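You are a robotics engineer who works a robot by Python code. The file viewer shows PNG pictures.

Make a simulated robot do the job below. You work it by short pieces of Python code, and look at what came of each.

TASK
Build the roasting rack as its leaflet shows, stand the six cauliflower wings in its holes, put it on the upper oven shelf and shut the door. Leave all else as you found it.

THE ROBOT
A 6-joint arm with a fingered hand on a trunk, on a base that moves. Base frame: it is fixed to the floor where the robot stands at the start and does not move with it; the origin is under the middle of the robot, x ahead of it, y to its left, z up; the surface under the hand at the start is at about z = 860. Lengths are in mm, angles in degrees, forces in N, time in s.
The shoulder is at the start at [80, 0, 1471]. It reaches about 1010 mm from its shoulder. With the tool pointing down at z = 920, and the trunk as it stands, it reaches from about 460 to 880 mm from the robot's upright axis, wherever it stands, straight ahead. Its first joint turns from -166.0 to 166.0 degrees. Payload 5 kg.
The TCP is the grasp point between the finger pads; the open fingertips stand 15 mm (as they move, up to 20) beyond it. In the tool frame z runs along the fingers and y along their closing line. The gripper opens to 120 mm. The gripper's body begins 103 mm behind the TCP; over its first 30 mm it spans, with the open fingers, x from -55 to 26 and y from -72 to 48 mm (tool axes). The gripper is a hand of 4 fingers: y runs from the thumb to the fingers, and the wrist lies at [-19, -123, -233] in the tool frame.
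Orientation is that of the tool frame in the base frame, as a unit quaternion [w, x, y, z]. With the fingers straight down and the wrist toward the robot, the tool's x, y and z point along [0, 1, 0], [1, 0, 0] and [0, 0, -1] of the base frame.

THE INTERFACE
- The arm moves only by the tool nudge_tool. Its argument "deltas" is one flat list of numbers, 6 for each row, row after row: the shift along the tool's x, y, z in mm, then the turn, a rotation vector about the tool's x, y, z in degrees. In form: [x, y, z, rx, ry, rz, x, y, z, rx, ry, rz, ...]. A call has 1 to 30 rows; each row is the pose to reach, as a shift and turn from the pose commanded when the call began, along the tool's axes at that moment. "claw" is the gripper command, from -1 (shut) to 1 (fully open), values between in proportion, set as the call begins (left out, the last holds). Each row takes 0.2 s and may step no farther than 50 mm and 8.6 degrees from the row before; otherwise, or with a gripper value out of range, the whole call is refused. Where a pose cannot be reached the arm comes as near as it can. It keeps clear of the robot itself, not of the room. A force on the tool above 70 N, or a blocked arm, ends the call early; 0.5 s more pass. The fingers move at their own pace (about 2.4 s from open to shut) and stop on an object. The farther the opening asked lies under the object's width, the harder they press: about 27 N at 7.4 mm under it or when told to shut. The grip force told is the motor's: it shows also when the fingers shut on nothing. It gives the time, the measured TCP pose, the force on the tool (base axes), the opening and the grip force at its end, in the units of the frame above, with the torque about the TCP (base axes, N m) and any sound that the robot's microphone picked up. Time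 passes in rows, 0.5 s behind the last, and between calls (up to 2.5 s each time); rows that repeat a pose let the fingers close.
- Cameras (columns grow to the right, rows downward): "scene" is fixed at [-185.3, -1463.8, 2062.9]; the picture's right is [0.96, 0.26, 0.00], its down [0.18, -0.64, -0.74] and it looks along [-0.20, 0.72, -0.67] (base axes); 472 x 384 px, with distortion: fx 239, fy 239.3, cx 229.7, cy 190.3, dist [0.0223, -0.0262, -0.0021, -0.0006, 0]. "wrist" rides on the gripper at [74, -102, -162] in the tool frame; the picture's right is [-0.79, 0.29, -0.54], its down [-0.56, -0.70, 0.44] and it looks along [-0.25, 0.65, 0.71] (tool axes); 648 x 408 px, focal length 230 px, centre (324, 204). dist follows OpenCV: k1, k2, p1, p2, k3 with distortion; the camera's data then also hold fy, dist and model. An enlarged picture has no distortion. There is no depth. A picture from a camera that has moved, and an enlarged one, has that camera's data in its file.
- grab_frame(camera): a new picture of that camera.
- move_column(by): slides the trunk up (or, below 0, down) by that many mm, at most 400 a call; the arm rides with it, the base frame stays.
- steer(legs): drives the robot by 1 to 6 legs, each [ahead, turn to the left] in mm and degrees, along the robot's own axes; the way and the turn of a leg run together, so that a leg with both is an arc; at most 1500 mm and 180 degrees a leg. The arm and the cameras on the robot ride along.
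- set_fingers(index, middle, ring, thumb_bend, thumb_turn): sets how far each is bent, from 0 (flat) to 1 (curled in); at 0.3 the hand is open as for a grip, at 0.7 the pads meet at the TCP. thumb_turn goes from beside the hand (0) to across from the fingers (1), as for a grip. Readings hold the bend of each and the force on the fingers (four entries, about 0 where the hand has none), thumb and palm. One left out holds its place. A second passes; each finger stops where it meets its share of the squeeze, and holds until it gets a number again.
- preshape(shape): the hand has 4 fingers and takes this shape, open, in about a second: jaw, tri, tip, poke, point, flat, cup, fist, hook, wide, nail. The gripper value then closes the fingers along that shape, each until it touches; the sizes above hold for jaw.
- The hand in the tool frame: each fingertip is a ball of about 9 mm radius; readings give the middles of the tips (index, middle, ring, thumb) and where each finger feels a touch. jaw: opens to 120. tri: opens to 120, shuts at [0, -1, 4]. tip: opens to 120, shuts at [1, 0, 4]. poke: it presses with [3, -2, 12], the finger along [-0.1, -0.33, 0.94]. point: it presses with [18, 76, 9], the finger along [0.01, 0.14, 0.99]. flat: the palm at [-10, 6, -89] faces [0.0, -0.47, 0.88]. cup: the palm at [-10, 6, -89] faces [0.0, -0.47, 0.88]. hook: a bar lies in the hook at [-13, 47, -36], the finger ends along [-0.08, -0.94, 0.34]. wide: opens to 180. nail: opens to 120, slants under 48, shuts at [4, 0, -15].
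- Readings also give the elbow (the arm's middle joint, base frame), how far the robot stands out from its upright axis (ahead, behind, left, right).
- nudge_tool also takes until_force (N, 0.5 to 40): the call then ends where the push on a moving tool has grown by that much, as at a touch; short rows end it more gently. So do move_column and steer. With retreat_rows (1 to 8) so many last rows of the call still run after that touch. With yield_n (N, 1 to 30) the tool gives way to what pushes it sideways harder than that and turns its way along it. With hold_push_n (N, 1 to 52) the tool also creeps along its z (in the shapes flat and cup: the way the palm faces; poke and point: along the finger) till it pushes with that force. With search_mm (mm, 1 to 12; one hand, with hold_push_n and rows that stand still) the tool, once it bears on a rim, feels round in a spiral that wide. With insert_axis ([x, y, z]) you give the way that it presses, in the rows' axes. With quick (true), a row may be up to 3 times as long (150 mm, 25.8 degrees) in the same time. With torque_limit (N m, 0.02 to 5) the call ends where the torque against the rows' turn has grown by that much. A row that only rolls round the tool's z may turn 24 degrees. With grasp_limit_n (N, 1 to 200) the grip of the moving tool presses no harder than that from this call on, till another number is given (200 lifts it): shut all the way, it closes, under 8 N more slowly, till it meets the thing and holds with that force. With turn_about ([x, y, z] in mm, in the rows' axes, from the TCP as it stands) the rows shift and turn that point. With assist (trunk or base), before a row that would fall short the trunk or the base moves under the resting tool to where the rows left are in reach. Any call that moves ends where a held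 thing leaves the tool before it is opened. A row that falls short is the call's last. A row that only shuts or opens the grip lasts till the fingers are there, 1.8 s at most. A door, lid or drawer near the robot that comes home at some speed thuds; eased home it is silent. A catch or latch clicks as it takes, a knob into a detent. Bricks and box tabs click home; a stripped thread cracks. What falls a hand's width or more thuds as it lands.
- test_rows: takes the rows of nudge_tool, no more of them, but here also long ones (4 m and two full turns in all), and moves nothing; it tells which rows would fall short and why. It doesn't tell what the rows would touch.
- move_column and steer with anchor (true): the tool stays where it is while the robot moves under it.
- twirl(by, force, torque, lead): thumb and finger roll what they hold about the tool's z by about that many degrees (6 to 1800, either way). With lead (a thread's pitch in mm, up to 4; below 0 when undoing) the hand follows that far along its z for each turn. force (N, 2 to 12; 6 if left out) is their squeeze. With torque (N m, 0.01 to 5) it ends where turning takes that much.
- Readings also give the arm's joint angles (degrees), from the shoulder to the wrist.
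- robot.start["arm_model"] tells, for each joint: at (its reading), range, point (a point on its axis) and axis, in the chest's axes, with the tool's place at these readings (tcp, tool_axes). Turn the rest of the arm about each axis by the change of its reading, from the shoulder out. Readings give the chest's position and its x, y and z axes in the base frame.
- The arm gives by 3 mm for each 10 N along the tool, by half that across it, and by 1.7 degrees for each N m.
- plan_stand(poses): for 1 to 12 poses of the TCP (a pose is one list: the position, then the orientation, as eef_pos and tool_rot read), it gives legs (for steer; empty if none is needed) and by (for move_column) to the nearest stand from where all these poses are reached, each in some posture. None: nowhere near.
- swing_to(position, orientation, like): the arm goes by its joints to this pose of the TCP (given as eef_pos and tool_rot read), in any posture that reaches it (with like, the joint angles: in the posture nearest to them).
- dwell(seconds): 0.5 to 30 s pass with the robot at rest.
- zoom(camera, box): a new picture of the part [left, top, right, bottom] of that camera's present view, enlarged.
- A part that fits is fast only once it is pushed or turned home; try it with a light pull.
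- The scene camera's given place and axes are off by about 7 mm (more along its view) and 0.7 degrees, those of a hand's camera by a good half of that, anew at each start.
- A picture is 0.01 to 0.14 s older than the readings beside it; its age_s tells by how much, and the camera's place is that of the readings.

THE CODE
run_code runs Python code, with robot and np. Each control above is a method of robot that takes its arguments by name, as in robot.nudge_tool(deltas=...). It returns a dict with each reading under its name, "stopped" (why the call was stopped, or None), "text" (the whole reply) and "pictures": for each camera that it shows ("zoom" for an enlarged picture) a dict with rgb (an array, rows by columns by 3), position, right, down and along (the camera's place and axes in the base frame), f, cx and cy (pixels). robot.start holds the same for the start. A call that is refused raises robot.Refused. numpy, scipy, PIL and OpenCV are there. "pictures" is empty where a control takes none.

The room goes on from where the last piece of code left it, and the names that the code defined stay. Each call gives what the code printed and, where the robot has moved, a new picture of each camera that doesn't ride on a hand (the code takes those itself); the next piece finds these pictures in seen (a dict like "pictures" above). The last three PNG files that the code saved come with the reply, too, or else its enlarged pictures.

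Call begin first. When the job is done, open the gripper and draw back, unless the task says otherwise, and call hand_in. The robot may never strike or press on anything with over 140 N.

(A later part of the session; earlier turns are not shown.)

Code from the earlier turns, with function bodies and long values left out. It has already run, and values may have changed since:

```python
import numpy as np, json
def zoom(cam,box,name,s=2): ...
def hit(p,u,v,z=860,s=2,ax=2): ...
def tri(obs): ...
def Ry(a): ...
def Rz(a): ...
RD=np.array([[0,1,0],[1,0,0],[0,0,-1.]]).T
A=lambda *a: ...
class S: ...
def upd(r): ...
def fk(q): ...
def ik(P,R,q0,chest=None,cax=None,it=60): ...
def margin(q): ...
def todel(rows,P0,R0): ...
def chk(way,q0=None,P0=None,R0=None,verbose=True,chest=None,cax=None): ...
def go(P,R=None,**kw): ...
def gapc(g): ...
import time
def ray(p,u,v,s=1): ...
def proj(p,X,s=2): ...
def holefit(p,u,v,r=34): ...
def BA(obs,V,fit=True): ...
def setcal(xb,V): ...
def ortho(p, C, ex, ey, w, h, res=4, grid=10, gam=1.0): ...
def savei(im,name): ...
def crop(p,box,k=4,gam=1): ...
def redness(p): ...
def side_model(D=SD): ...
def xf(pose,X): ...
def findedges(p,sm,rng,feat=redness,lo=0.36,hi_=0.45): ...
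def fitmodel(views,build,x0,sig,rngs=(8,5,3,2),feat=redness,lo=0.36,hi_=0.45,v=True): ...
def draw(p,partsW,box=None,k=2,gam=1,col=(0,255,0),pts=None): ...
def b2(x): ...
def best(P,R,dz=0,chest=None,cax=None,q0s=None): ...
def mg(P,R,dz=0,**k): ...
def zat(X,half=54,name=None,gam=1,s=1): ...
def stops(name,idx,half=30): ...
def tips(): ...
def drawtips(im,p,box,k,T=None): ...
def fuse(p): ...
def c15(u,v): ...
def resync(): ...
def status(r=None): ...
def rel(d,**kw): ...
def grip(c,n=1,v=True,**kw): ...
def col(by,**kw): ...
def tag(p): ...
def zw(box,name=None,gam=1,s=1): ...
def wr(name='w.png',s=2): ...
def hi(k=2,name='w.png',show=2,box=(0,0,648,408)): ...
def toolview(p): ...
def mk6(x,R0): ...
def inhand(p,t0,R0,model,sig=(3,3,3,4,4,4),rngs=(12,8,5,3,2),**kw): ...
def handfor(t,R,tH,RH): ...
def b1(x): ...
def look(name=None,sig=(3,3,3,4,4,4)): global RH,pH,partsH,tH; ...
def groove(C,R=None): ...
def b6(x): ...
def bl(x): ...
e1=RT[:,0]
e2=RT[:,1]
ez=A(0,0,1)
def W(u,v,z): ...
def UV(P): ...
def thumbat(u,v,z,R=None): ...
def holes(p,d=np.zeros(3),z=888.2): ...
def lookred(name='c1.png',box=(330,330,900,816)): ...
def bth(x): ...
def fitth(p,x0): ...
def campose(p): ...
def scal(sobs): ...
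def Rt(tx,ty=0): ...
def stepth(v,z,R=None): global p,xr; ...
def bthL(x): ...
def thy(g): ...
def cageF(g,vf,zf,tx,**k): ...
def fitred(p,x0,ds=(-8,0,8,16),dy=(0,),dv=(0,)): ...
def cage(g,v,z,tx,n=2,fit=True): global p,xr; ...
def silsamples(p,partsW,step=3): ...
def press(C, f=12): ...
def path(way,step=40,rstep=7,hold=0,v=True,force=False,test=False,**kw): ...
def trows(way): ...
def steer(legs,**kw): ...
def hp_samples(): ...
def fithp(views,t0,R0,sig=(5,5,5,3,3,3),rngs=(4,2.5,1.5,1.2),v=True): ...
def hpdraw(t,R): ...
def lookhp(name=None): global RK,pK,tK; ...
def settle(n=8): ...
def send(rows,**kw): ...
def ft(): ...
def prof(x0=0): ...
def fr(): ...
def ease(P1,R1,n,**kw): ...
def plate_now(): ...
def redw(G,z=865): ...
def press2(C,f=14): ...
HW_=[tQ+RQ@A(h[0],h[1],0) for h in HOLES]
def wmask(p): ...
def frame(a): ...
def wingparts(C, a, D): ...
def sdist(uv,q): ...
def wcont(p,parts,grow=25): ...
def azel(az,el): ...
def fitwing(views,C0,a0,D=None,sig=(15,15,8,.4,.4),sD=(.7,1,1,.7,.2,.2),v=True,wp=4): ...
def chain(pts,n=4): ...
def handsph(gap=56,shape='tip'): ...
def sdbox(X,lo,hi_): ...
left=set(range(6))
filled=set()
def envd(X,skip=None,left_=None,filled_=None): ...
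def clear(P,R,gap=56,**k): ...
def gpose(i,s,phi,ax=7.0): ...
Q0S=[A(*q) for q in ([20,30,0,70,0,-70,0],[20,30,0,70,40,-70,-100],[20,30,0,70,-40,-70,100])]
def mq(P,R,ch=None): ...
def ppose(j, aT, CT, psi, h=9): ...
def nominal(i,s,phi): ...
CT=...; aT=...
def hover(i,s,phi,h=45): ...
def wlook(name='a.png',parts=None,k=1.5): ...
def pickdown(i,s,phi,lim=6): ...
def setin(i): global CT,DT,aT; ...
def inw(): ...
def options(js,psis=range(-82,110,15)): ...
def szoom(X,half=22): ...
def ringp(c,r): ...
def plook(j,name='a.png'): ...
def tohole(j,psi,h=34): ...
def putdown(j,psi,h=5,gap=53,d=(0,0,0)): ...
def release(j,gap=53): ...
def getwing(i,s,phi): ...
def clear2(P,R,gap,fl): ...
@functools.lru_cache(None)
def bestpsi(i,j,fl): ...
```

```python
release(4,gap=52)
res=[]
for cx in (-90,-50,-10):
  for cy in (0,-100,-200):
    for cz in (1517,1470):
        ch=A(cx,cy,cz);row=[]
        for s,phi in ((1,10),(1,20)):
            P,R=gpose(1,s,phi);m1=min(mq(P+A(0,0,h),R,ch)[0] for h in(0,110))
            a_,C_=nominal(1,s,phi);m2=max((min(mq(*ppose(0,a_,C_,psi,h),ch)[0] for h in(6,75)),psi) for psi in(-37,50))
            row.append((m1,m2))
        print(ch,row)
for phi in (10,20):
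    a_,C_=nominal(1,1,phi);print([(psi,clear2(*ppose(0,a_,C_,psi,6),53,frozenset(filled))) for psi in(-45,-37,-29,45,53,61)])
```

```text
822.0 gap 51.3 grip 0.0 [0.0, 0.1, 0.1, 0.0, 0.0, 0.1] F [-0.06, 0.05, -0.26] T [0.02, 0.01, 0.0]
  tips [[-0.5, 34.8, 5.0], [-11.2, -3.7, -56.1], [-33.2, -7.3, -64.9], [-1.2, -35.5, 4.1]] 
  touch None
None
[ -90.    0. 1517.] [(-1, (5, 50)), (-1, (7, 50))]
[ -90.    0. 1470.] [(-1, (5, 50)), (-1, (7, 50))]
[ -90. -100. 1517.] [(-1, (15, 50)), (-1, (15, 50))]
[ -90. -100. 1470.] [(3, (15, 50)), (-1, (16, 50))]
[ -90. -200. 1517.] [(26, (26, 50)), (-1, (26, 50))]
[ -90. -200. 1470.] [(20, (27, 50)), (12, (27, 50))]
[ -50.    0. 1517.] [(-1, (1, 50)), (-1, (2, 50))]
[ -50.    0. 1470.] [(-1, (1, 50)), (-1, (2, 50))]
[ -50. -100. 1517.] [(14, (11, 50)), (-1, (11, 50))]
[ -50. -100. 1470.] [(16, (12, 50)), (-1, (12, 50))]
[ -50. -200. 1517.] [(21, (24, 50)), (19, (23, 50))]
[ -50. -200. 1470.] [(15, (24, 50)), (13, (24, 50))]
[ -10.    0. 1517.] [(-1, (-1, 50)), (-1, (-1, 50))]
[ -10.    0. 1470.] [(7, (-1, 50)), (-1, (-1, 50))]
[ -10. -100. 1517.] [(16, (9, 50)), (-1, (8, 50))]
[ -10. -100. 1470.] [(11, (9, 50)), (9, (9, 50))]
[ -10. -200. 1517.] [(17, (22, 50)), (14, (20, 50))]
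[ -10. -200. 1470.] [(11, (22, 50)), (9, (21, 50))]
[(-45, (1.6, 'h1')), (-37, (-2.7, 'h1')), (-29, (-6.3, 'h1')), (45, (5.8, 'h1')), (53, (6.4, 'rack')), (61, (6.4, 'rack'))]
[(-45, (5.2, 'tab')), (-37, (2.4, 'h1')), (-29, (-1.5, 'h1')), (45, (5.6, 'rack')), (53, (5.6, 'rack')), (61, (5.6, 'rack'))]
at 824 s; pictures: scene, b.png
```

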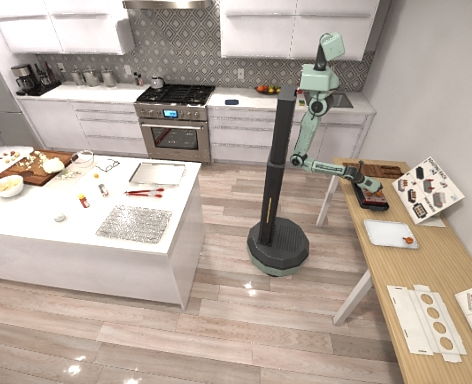

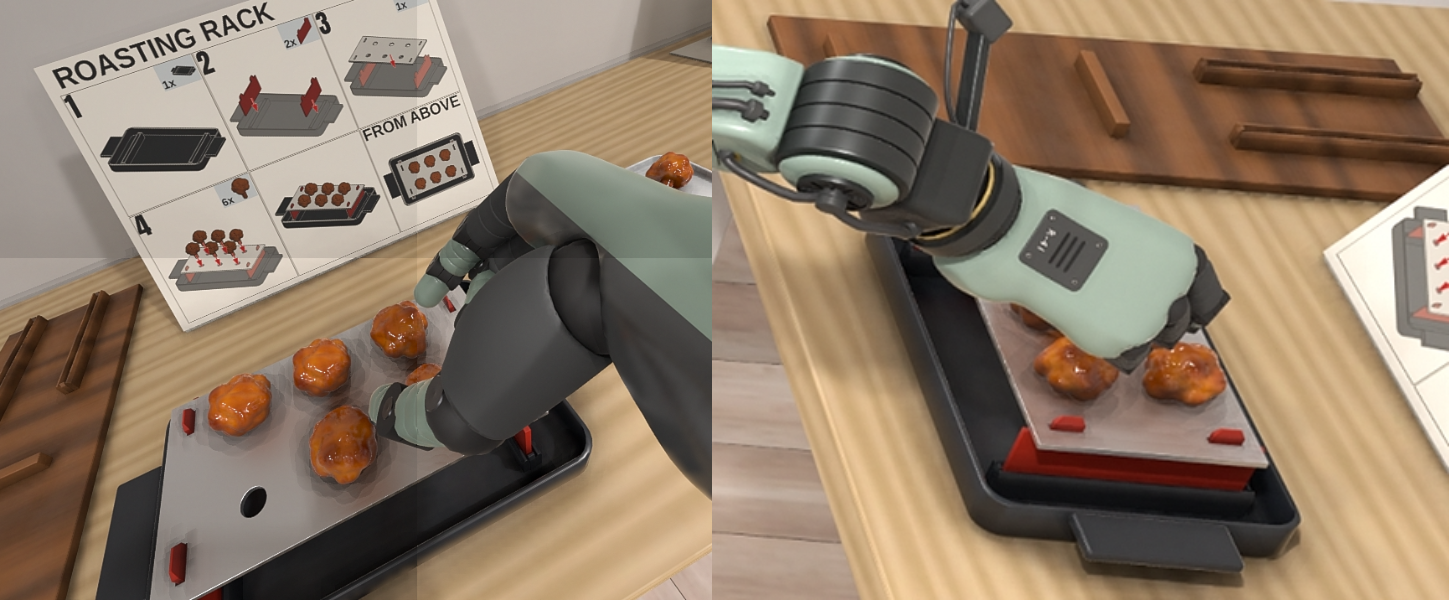

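```python
way=[(A(S.Pc[0],S.Pc[1],1040),S.Rc),(A(430,-40,1070),Rz(0)@RD)];print(chk(way));path(way,test=True,v=False)
def wrap(a): return (a+180)%360-180
def drive(x,y,h,back=False,**kw):
    d=A(x,y)-S.base[:2];L=np.linalg.norm(d);a=np.degrees(np.arctan2(d[1],d[0]))
    if back: a=wrap(a+180);L=-L
    legs=[]
    if abs(L)>3: legs=[(0,wrap(a-S.base[2])),(L,0),(0,wrap(h-a))]
    else: legs=[(0,wrap(h-S.base[2]))]
    legs=[l for l in legs if abs(l[0])>0.5 or abs(l[1])>0.3];print(np.round(legs,1))
    return steer(legs,**kw)
r=drive(-70,-215,0)
```

```text
chk err 0.0 margin 22 jump 6 [  9.38   5.33   0.   124.19   5.63 -92.88  -7.24]
(0.01015611549489611, 22.120345134307186, np.float64(5.674606560560974), array([  9.38,   5.33,   0.  , 124.19,   5.63, -92.88,  -7.24]))
[[  0.  -74.5]
 [222.4   0. ]
 [  0.   74.5]]
t 836.3 P [ 488.2 -255.2 1070.6] err [0. 0. 0.] [0. 0. 0.] F [ 0.7 -0.2 -0.9] T [-0.01, 0.02, -0.03] gap 51.3 grip 0.0 q [ 10.   5.   0. 124.   6. -93.  -7.] stop None {}
base [ -72.4 -212.7   -0.1] chest [ -71.4 -213.5 1518.5] [623.0, 296.0, 338.0, 338.0]
at 836 s; pictures: scene
```

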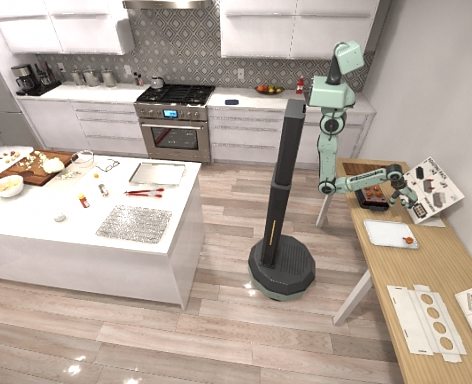

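```python
for phi in (12,16,20):
    P,R=gpose(1,1,phi);print(phi,clear(P,R,55,skip=1),[mq(P+A(0,0,h),R)[0] for h in (0,45,70,115)])
grip(gapc(55),3,v=False)
p=hover(1,1,16)
```

```text
12 (np.float64(4.5), 'rim') [33, 32, 28, 23]
16 (np.float64(4.5), 'rim') [23, 31, 28, 22]
20 (np.float64(4.6), 'rim') [-1, 29, 27, 21]
clear (np.float64(24.8), 'w1') (0.08495907977250224, 21.50145879759644, np.float64(13.980814261119328), array([ 24.59,  37.51,   0.  ,  47.82,  40.  , -83.55, -64.09]))
views 4 med 0.65 C [ 600.3 -325.2  881.2] uv [ 549.2 -405.5  881.2] az 131.0 el -29.0 D [21.  29.7  5.1 27.7  6.   4.4]
at 841 s; pictures: scene, a.png
```

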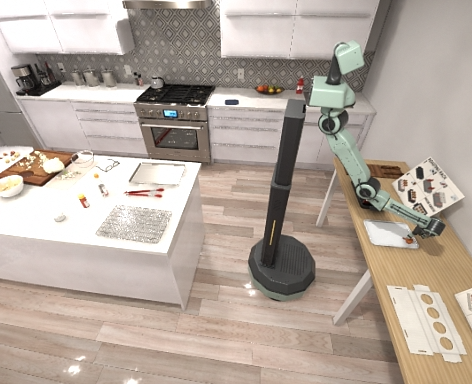

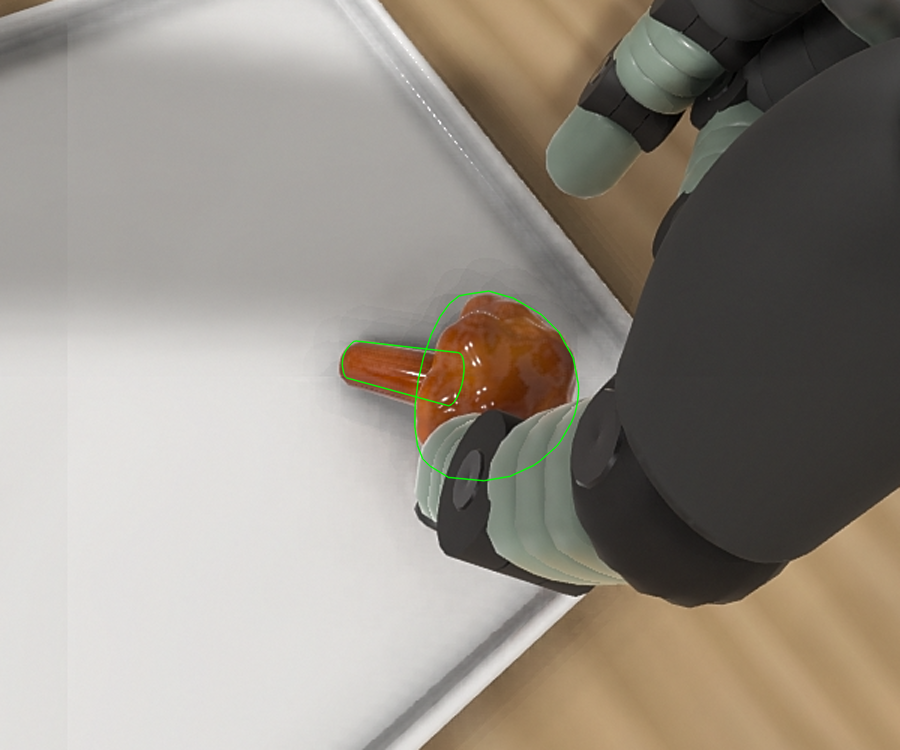

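```python
i=1;P,R=pickdown(1,1,16)
if not S.r['stopped']:
    setin(i);grip(gapc(25),9,v=False,grasp_limit_n=6);fr()
    if 32<S.r['finger_gap']<50:
        ease(S.Pc+A(0,0,70),S.Rc,8);fr();left.discard(i)
        p=hi(2,None,box=(162,150,486,354));savei(draw(toolview(p),wingparts(CT,aT,DT),(350,150,1000,750),1.2),'b.png')
        print(options([0],range(45,66,5)))
        p,z=tohole(0,54,h=35)
```

```text
clear (np.float64(3.5), 'rim')
(array([ 0.74,  0.39, -2.09]), array([0.14, 0.25, 0.11])) None
843.2 gap 54.3 grip 0.1 [0.0, 0.0, 0.0, 0.1, 0.0, 0.0] F [-0.4, 0.2, -1.2] T [-0.02, -0.01, 0.02]
  tips [[0.3, 36.1, 4.8], [-11.2, -3.7, -56.1], [-33.2, -7.3, -64.9], [0.1, -37.5, 4.1]] 
  touch None
in hand [ 5.29 -1.4   7.7 ] [0.7  0.   0.71]
845.7 gap 39.5 grip 5.9 [4.7, 0.1, 0.1, 0.0, 4.7, 0.0] F [0.0, -0.09, 0.16] T [0.0, 0.02, 0.01]
  tips [[1.3, 27.9, 5.0], [-10.8, -2.0, -69.8], [-33.9, -5.5, -76.7], [0.0, -28.8, 2.7]] 
  touch [[2.0, 21.2, 5.3], None, None, [-0.8, -20.9, 4.9]]
847.7 gap 38.9 grip 5.6 [4.4, 0.1, 0.0, 0.0, 4.5, 0.0] F [0.2, 0.7, -0.4] T [-0.04, 0.0, 0.0]
  tips [[-0.1, 28.0, 5.6], [-10.8, -2.0, -69.8], [-33.9, -5.5, -76.7], [0.9, -29.4, 3.5]] 
  touch [[1.4, 21.4, 4.9], None, None, [0.2, -20.7, 5.0]]
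[(0, 45, 4.6, 'rack', 28), (0, 50, 4.6, 'rack', 26), (0, 55, 4.6, 'rack', 24), (0, 60, 4.6, 'rack', 22), (0, 65, 4.6, 'h2', 21)]
clear (np.float64(34.8), 'h1') (0.0489087589470881, 21.812749516247678, np.float64(13.715654678501842), array([-59.3 ,   0.26,   0.  , 105.03, -41.42, -67.64,  -7.85]))
(array([ 0.99, -0.5 , -0.2 ]), array([-0.24,  0.  ,  0.24]))
853.8 gap 37.8 grip 6.0 [4.4, 0.0, 0.1, 0.0, 4.6, 0.0] F [0.6, 1.0, -0.9] T [0.01, -0.01, -0.02]
  tips [[-0.1, 28.0, 5.6], [-10.8, -2.0, -69.8], [-33.9, -5.5, -76.7], [0.7, -28.9, 4.3]] 
  touch [[2.3, 20.5, 4.6], None, None, [0.0, -21.3, 5.0]]
at 854 s; pictures: scene, b.png, a.png
```

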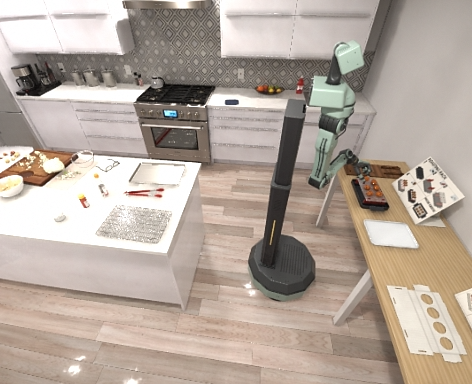

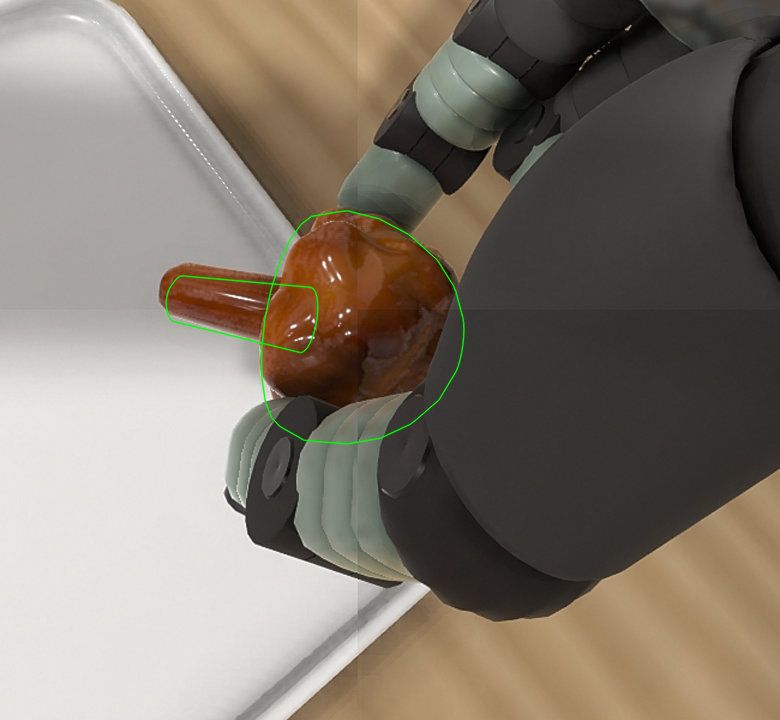

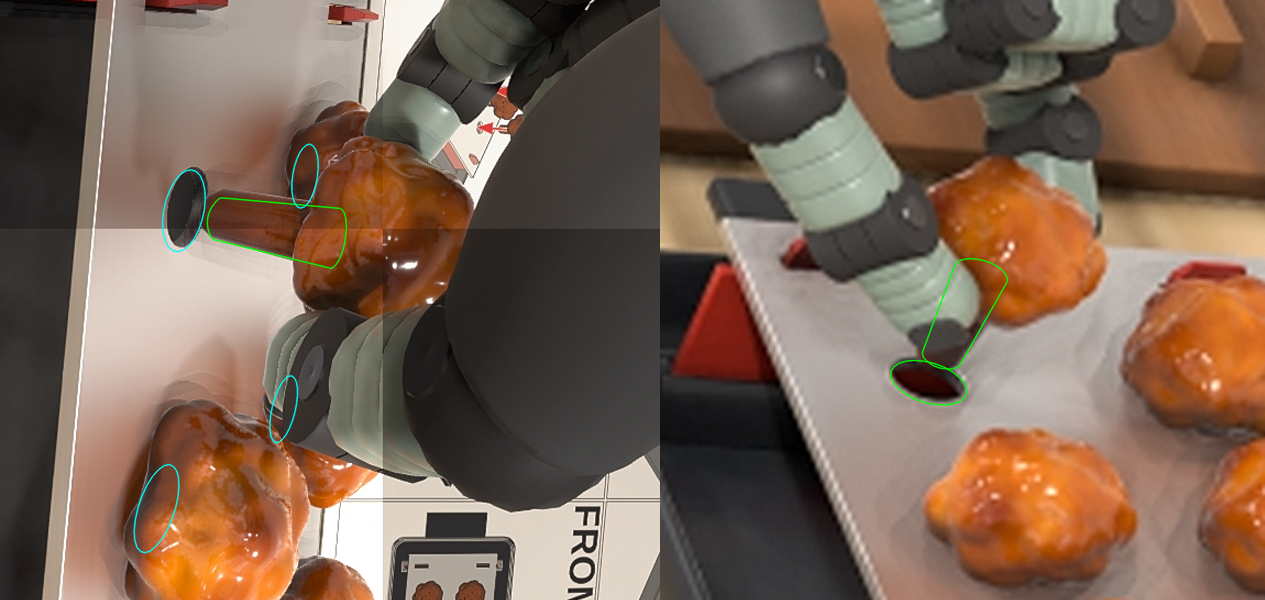

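```python
CT=CT+A(0,1.0,0)
r=putdown(0,54,h=6);plook(0)
if (S.P+S.R@CT-HW_[0])[2]<11: release(0,gap=52)
```

```text
h [-0.9 -0.8  5.3] None
856.5 gap 39.4 grip 5.5 [4.7, 0.0, 0.0, 0.0, 4.8, 0.0] F [0.4, 0.3, 0.2] T [-0.02, -0.01, 0.0]
  tips [[-0.1, 28.0, 5.6], [-10.8, -2.0, -69.8], [-33.9, -5.5, -76.7], [0.3, -28.9, 3.0]] 
  touch [[2.0, 21.7, 5.1], None, None, [-0.3, -21.4, 4.8]]
858.7 gap 51.5 grip 0.0 [0.0, 0.0, 0.0, 0.0, 0.0, 0.0] F [0.22, 0.11, -0.22] T [-0.01, 0.01, 0.0]
  tips [[0.0, 35.1, 4.7], [-10.6, -5.0, -55.7], [-32.8, -7.9, -66.2], [0.5, -36.6, 2.3]] 
  touch None
None
at 861 s; pictures: scene, a.png, b.png
```

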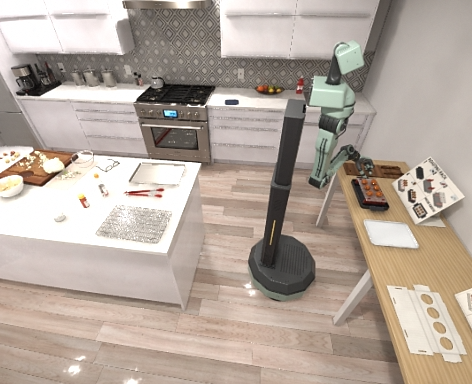

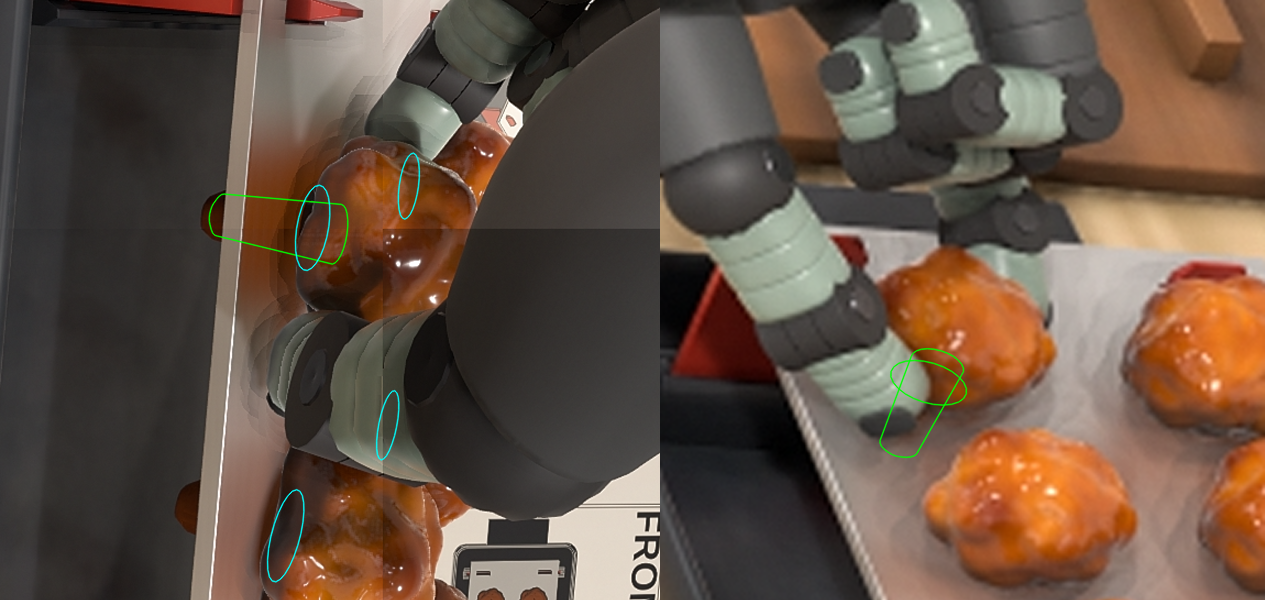

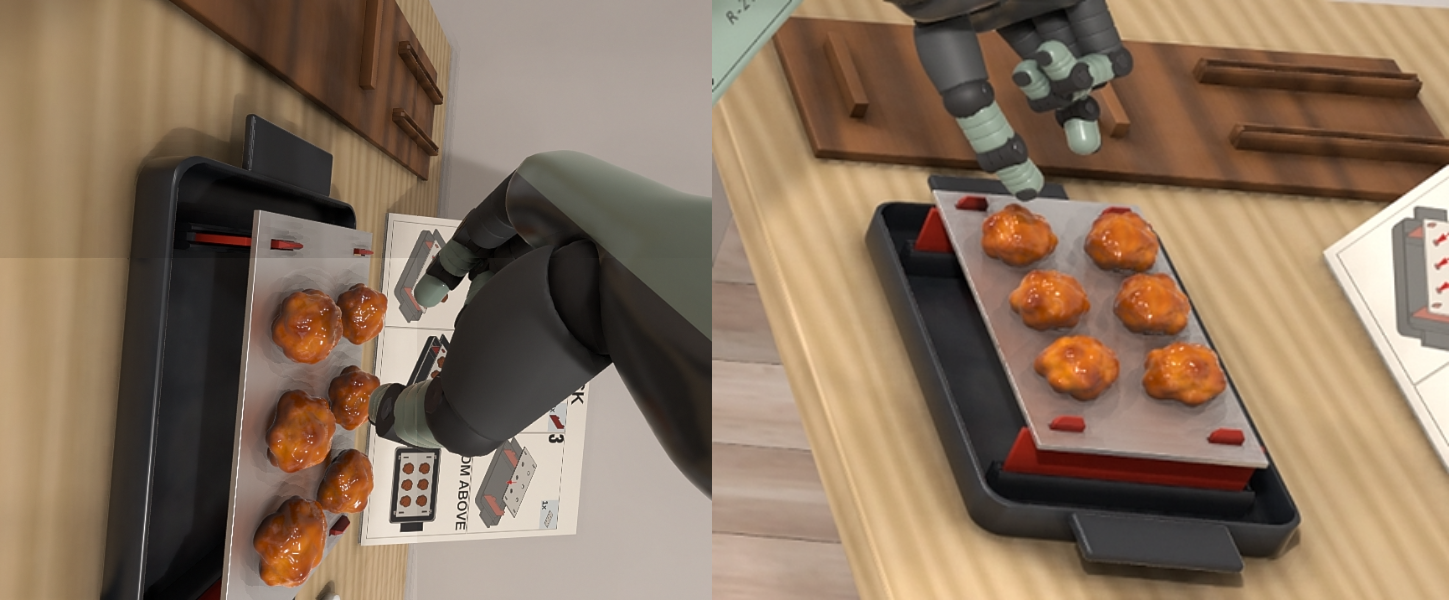

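```python
way=[(A(S.Pc[0],S.Pc[1],1040),S.Rc),(A(440,-180,1080),Rz(0)@RD)];print(chk(way));path(way,test=True,v=False)
upd(robot.preshape(shape='jaw'));grip(gapc(60),5,v=False,grasp_limit_n=200)
z=zoom('scene',(120,75,230,165),'a.png',2)
z=zoom('scene',(60,60,340,288),'b.png',2)
```

```text
chk err 0.0 margin 13 jump 7 [ -2.82  -0.71   0.   133.46  -1.53 -95.77   1.87]
(0.006732368264157683, 13.15463257237198, np.float64(6.958214039516205), array([ -2.82,  -0.71,   0.  , 133.46,  -1.53, -95.77,   1.87]))
at 869 s; pictures: scene, a.png, b.png
```

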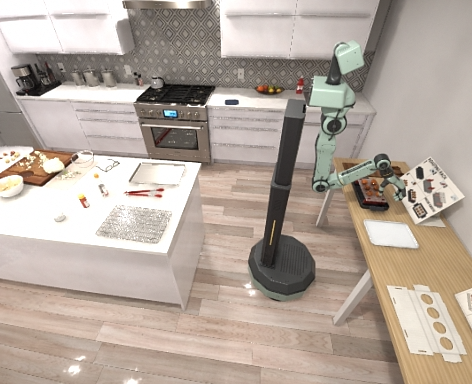

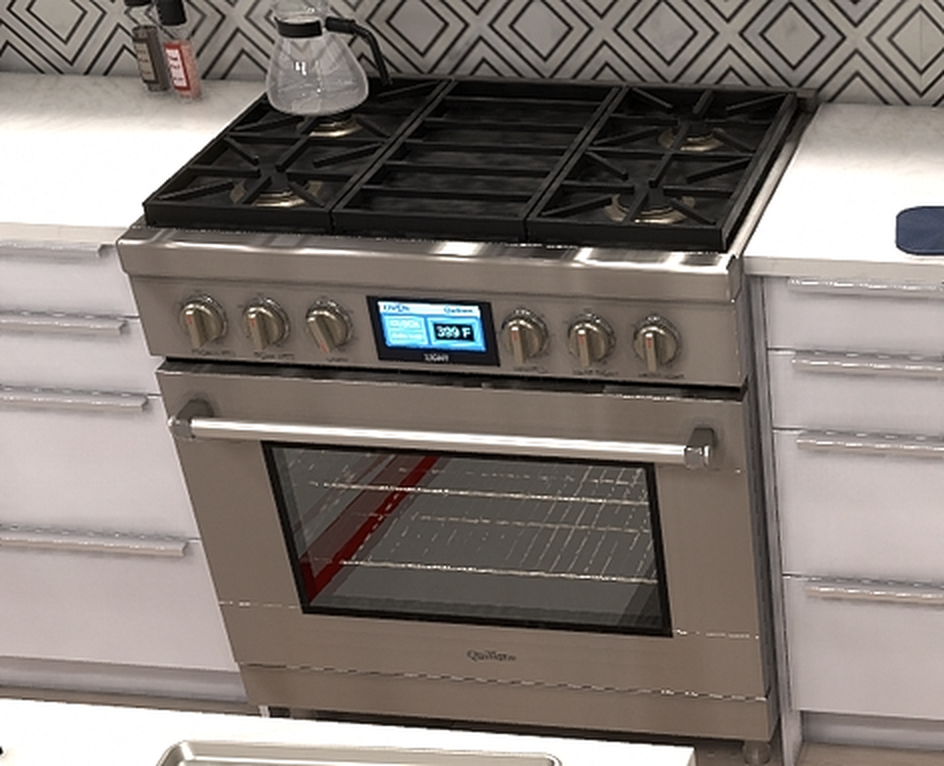

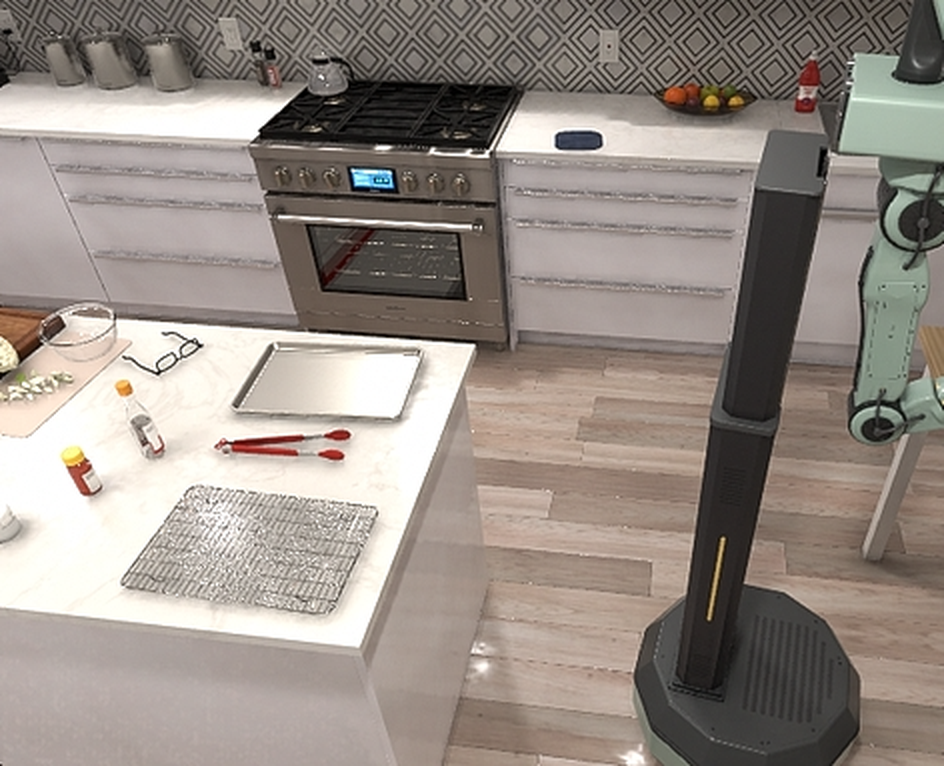

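```python
T_=W(-480,700,0);r=drive(T_[0],T_[1],150)
print(UV(A(S.base[0],S.base[1],0)))
p=hi(2,'a.png')
```

```text
[[  0.  121. ]
 [976.9   0. ]
 [  0.   29.2]]
t 882.0 P [-1044.6   844.9  1079.9] err [0. 0. 0.] [0. 0. 0.] F [-0.2  0.3  0.1] T [0.01, 0.0, -0.05] gap 60.4 grip 0.0 q [ -3.  -1.   0. 134.  -2. -96.   2.] stop None {}
base [-580.6  622.6  150.4] chest [-582.1  621.9 1519.3] [592.0, 296.0, 338.0, 338.0]
[-488.3   697.34    0.  ]
at 882 s; pictures: scene, a.png
```

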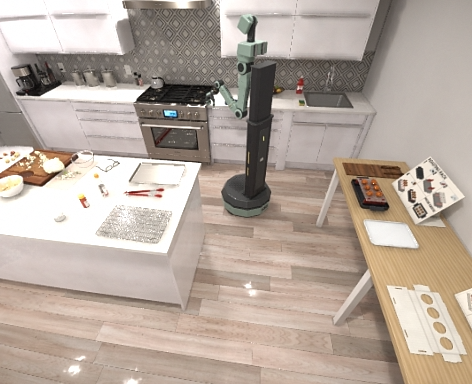

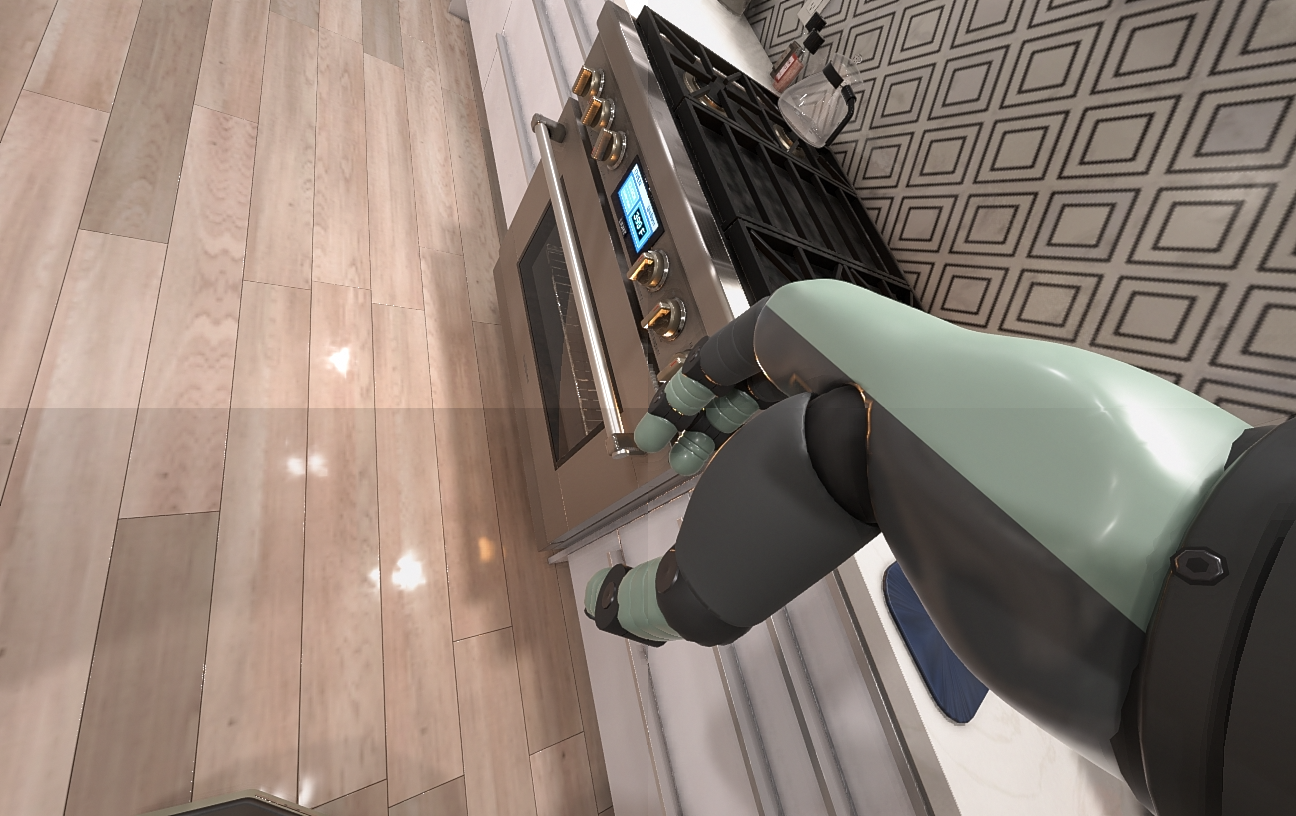

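```python
def RH_(h,t,roll=0): return Rz(h)@Ry(-t)@RD@Rz(roll)
Ov=[hi(3,None)]
cands=[(W(-1150,800,1050),RH_(105,25)),(W(-1150,650,1080),RH_(200,15))]
for P,R in cands: print(mq(P,R),chk([(P,R)],verbose=False)[:2])
go(*cands[0],test=True);Ov.append(hi(3,None));savei(crop(Ov[-1],(0,0,1400,1224),0.9),'a.png')
go(*cands[1],test=True);Ov.append(hi(3,None));savei(crop(Ov[-1],(0,0,1944,1224),0.65),'b.png')
```

```text
(-1, None) (0.08906017937282727, 12.555964893143937)
(-1, None) (0.003977946024835764, 13.589055513970578)
t 884.2 P [-1251.4   634.8  1050.9] err [-1.25  2.63  0.9 ] [ 0.15  0.03 -0.17] F [ 0.9 -0.4  0. ] T [0.01, -0.01, 0.05] gap 60.4 grip 0.1 q [ -53.   29.    0.   72.  -64. -103.   84.] stop None {}
t 887.5 P [-1231.    484.7  1080.3] err [-1.73  1.07  0.3 ] [0.08 0.53 0.02] F [0.3 0.3 0.6] T [-0.01, -0.01, 0.03] gap 60.4 grip 0.1 q [-43.  11.   0. 111.   6. -70.  -6.] stop None {}
at 888 s; pictures: scene, a.png, b.png
```

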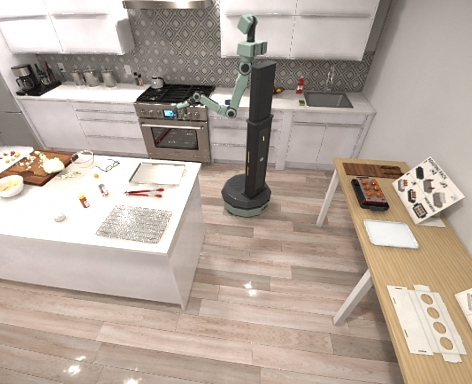

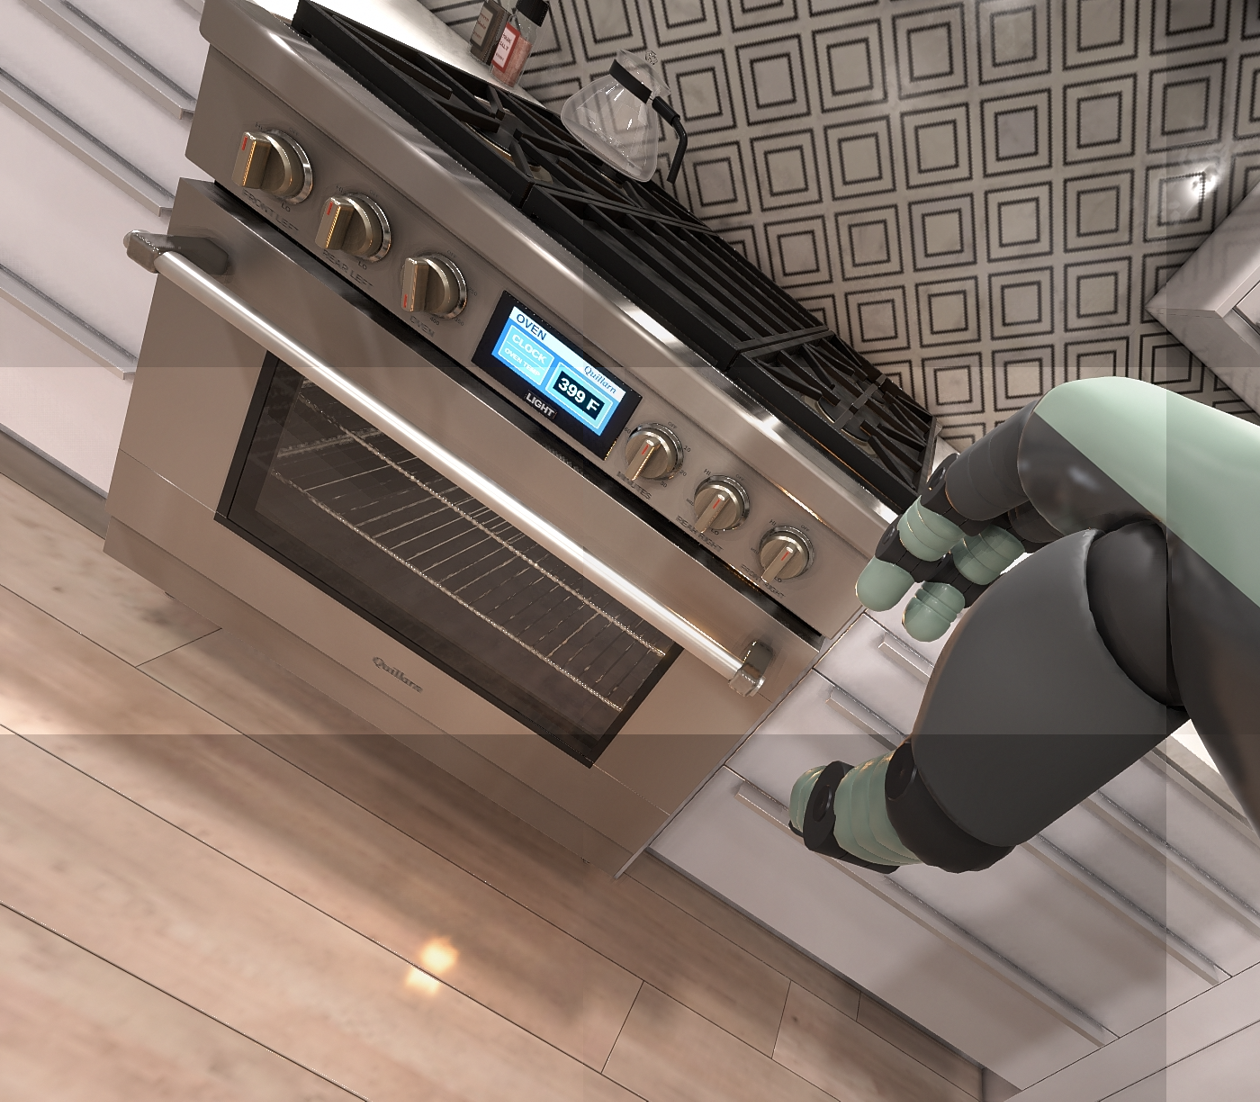

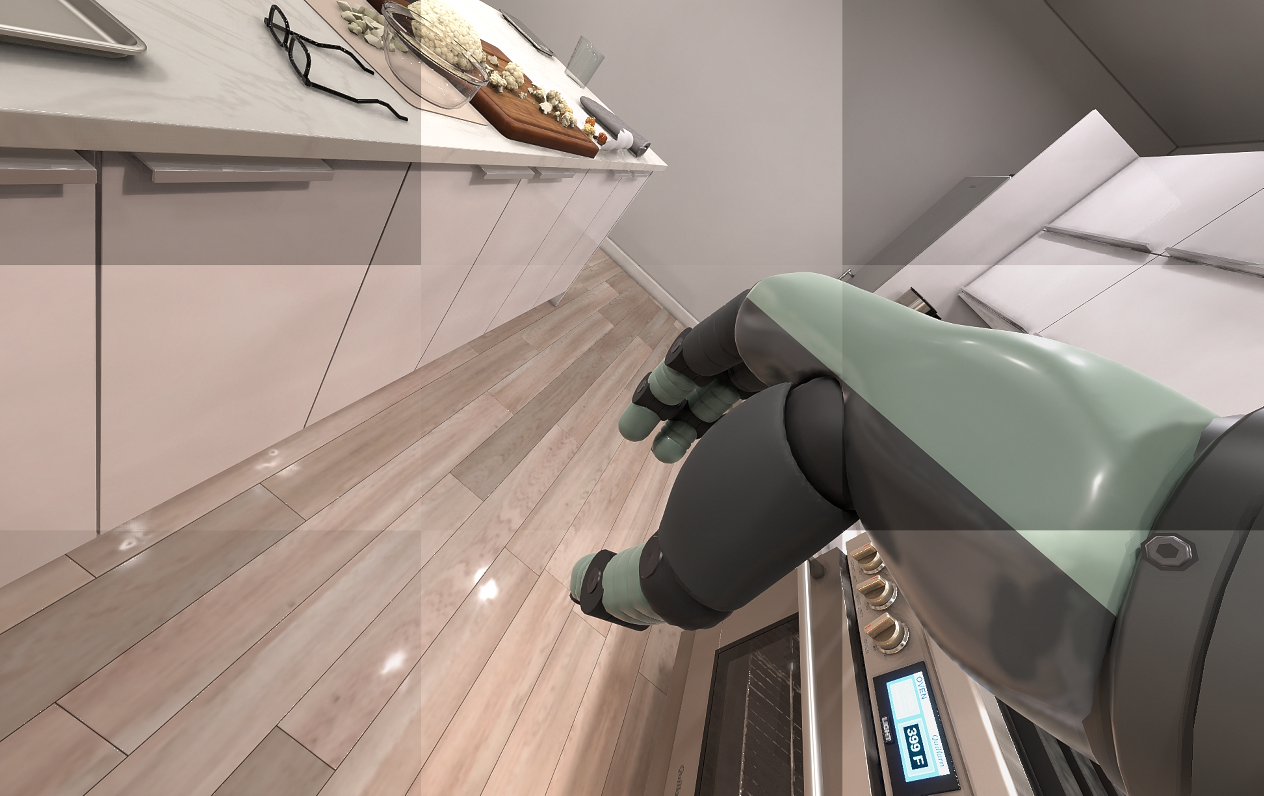

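```python
sc=(2/3,0.9,0.65)
def T3(*obs):
    r=tri([(Ov[k],u,v,sc[k]) for k,u,v in obs]);return r
for nm,obs in dict(wBL=((0,517,263),(1,213,519),(2,716,650)),wBR=((0,556,469),(1,591,767)),dBL=((0,616,195),(1,472,361),(2,874,679)),dTL=((0,638,156),(1,503,290),(2,921,661)),hL=((0,536,120),(1,130,243)),hR=((0,620,452),(1,752,683)),doorBL=((0,494,268),(1,104,551))).items():
    r=T3(*obs);X_=r[0] if isinstance(r,tuple) else r;print(nm,UV(X_).round(1),r[1:] if isinstance(r,tuple) else '')
print('island top edge',[UV(hit(Ov[2],u,v,915,0.65)).round(0) for u,v in((5,110),(420,146),(665,165))])
```

```text
wBL [-1830.4  1334.9   295.9] ([0.6, 1.0, 1.5],)
wBR [-1205.5  1334.2   303.9] ([0.5, 0.5],)
dBL [-1618.6  1347.1   743.1] ([3.8, 2.5, 1.5],)
dTL [-1615.4  1339.3   841. ] ([0.8, 2.2, 1.7],)
hL [-1939.4  1272.3   645. ] ([1.1, 1.1],)
hR [-1110.1  1280.3   649. ] ([1.0, 1.0],)
doorBL [-1969.6  1341.8   109.2] ([2.6, 2.6],)
island top edge [array([-1216.,   182.,   915.]), array([-1619.,   185.,   915.]), array([-3173.,   178.,   915.])]
at 888 s; pictures: none, as the robot has not moved
```

```python
def mq(P,R,ch=None,cax=None):
    best_=(-1,None);ch=S.chest if ch is None else ch;cax=S.cax if cax is None else cax
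    for q0 in Q0S:
        q,e=ik(P,R,q0,ch,cax,it=30)
        if e<1 and q[5]<-15:
            m=min(margin(q),q[3]-10,q[1]+25)
            if m>best_[0]: best_=(round(m),q.round(0))
    return best_
savei(ortho(Ov[1],W(-1520,1335,450),e1,ez,1000,900,res=1.2,grid=50,gam=0.8),'a.png')
savei(np.vstack([ortho(Ov[k],W(-1520,1276,650),e1,ez,1000,200,res=1.3,grid=50,gam=0.8) for k in (0,1,2)]),'b.png')
```

```text
at 888 s; pictures: a.png, b.png
```

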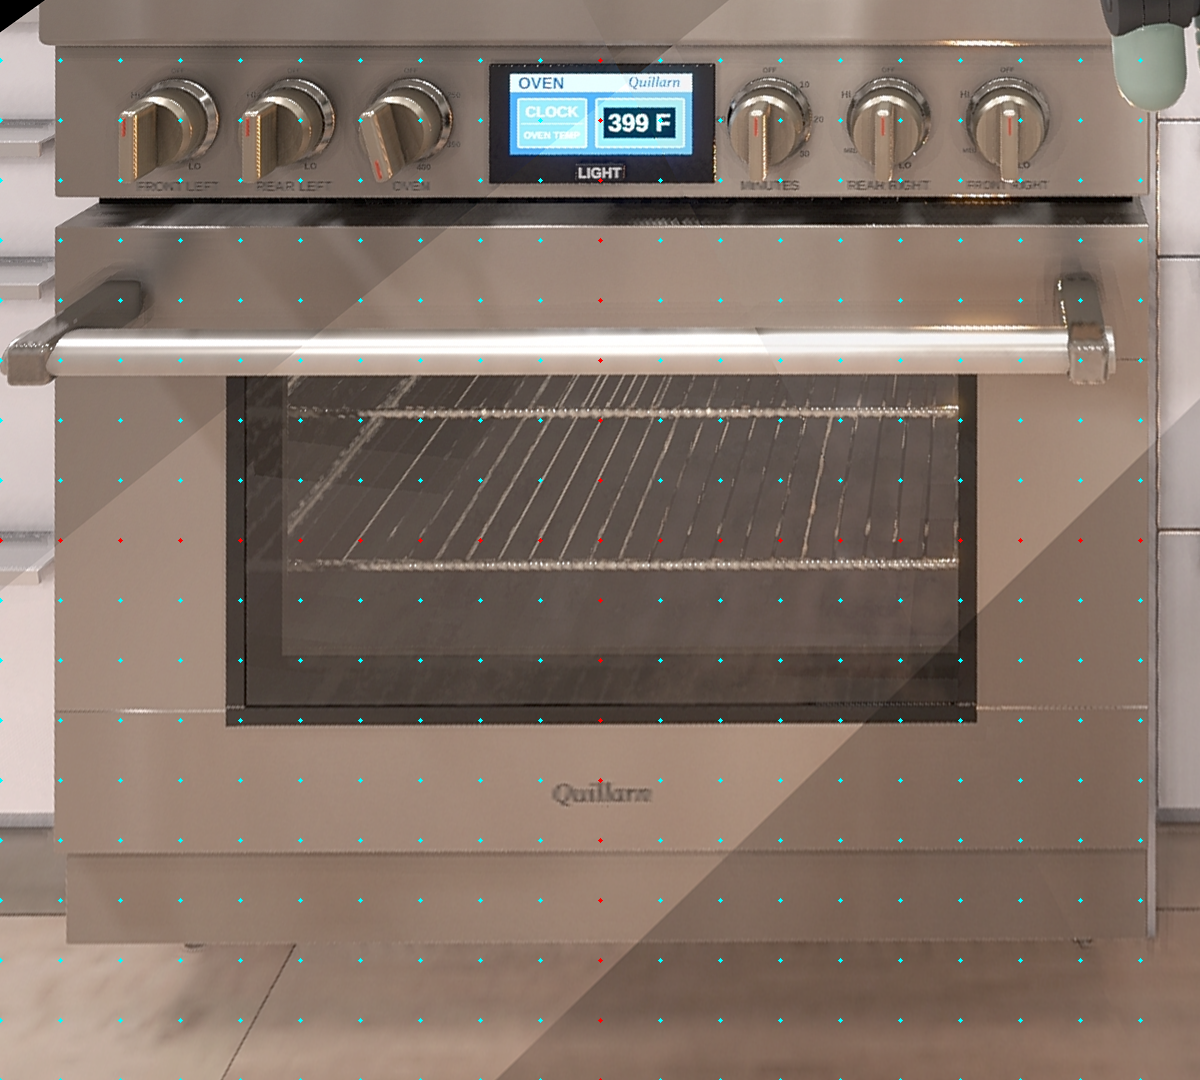

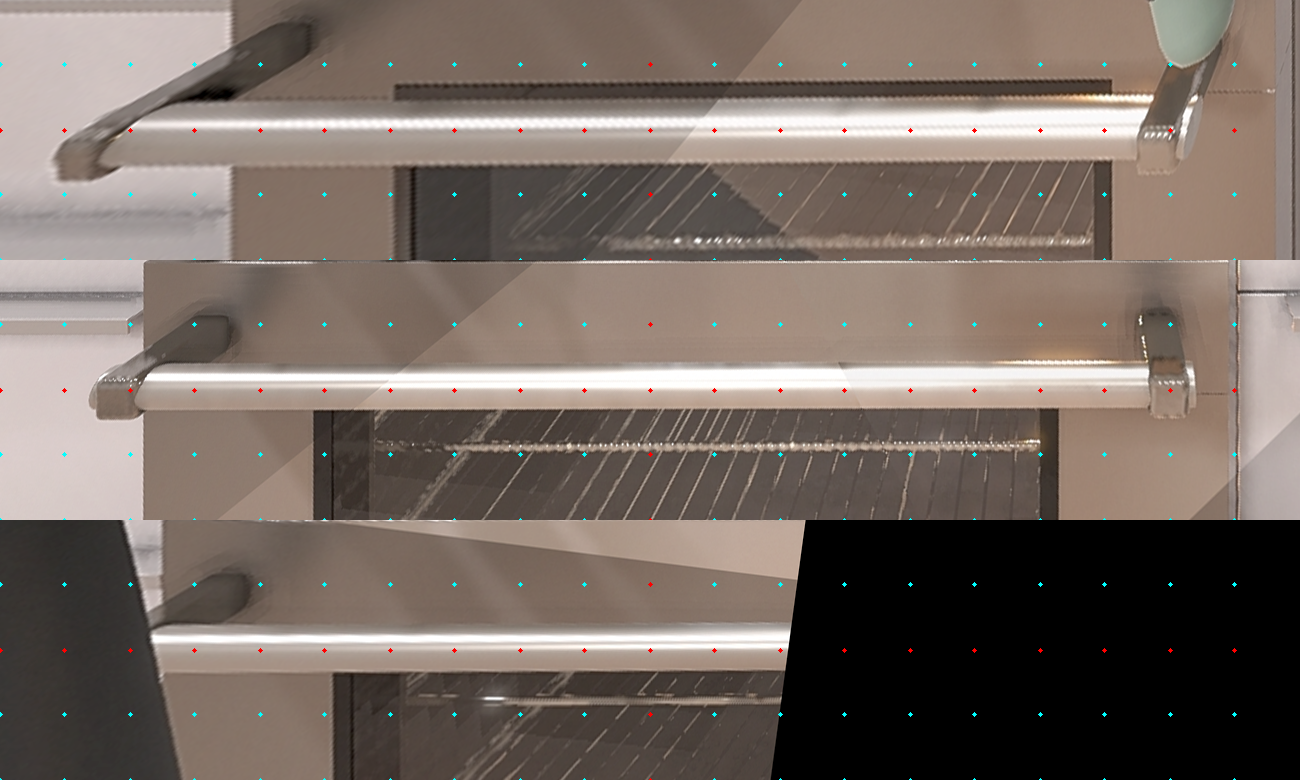

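```python
RF=np.c_[e1,-ez,e2]   # thumb up, fingers down, pointing into the oven
HG=A(1370,205);BAR=A(1278,651)
def barat(th,u=-1230):
    d=BAR-HG;c,s=np.cos(np.radians(th)),np.sin(np.radians(th));return W(u,HG[0]+d[0]*c-d[1]*s,HG[1]+d[0]*s+d[1]*c)
def seqm(poses,ch,cax):
    best_=(-1,None,None)
    for q0 in [A(0,30,0,80,s*60,-70,t) for s in(1,-1) for t in(-150,-60,60,150)]+[A(0,30,0,80,s*120,70,t) for s in(1,-1) for t in(-60,60)]:
        q,e=ik(*poses[0],q0,ch,cax,it=30)
        if e>1: continue
        m=99;qs=[]
        for P,R in poses:
            qn,e=ik(P,R,q,ch,cax,it=30)
            if e>1 or np.abs(qn-q).max()>50: m=-1;break
            q=qn;m=min(m,margin(q),q[3]-10,q[1]+20,abs(q[5])-5);qs.append(q.round(0))
        if m>best_[0]: best_=(round(m),qs[0],qs[-1])
    return best_
def standch(u,v,h,z): 
    Rh=Rz(h+8);return W(u,v,z)-Rh[:,0]*42,Rh   # (u,v)= middle of the round base
t0=time.time()
for (u,v,h) in ((-690,900,150),(-720,720,140),(-780,630,135),(-830,570,130),(-830,570,90)):
    for z in (800,950,1100):
        ch,cax=standch(u,v,h,z)
        o=[seqm([(barat(t,uu)+e2*18,RF) for t in range(0,81,10)],ch,cax)[0] for uu in(-1220,-1350)]
        l=[seqm([(W(uu,vv,510),RF) for vv in(1150,1250,1350,1450,1520)],ch,cax)[0] for uu in(-1370,-1450)]
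        print((u,v,h,z),o,l)
print(time.time()-t0)
```

```text
(-690, 900, 150, 800) [-1, -1] [-1, -1]
(-690, 900, 150, 950) [-1, -1] [-1, -1]
(-690, 900, 150, 1100) [-1, -1] [-1, -1]
(-720, 720, 140, 800) [8, -1] [-1, -1]
(-720, 720, 140, 950) [-1, -1] [-1, -1]
(-720, 720, 140, 1100) [-1, -1] [-1, -1]
(-780, 630, 135, 800) [13, 17] [-1, -1]
(-780, 630, 135, 950) [-1, -1] [-1, -1]
(-780, 630, 135, 1100) [-1, -1] [-1, -1]
(-830, 570, 130, 800) [17, 21] [-1, -1]
(-830, 570, 130, 950) [9, -1] [-1, -1]
(-830, 570, 130, 1100) [-1, -1] [-1, -1]
(-830, 570, 90, 800) [17, 21] [-1, -1]
(-830, 570, 90, 950) [-1, -1] [-1, -1]
(-830, 570, 90, 1100) [-1, -1] [-1, -1]
10.524152278900146
at 888 s; pictures: none, as the robot has not moved
```

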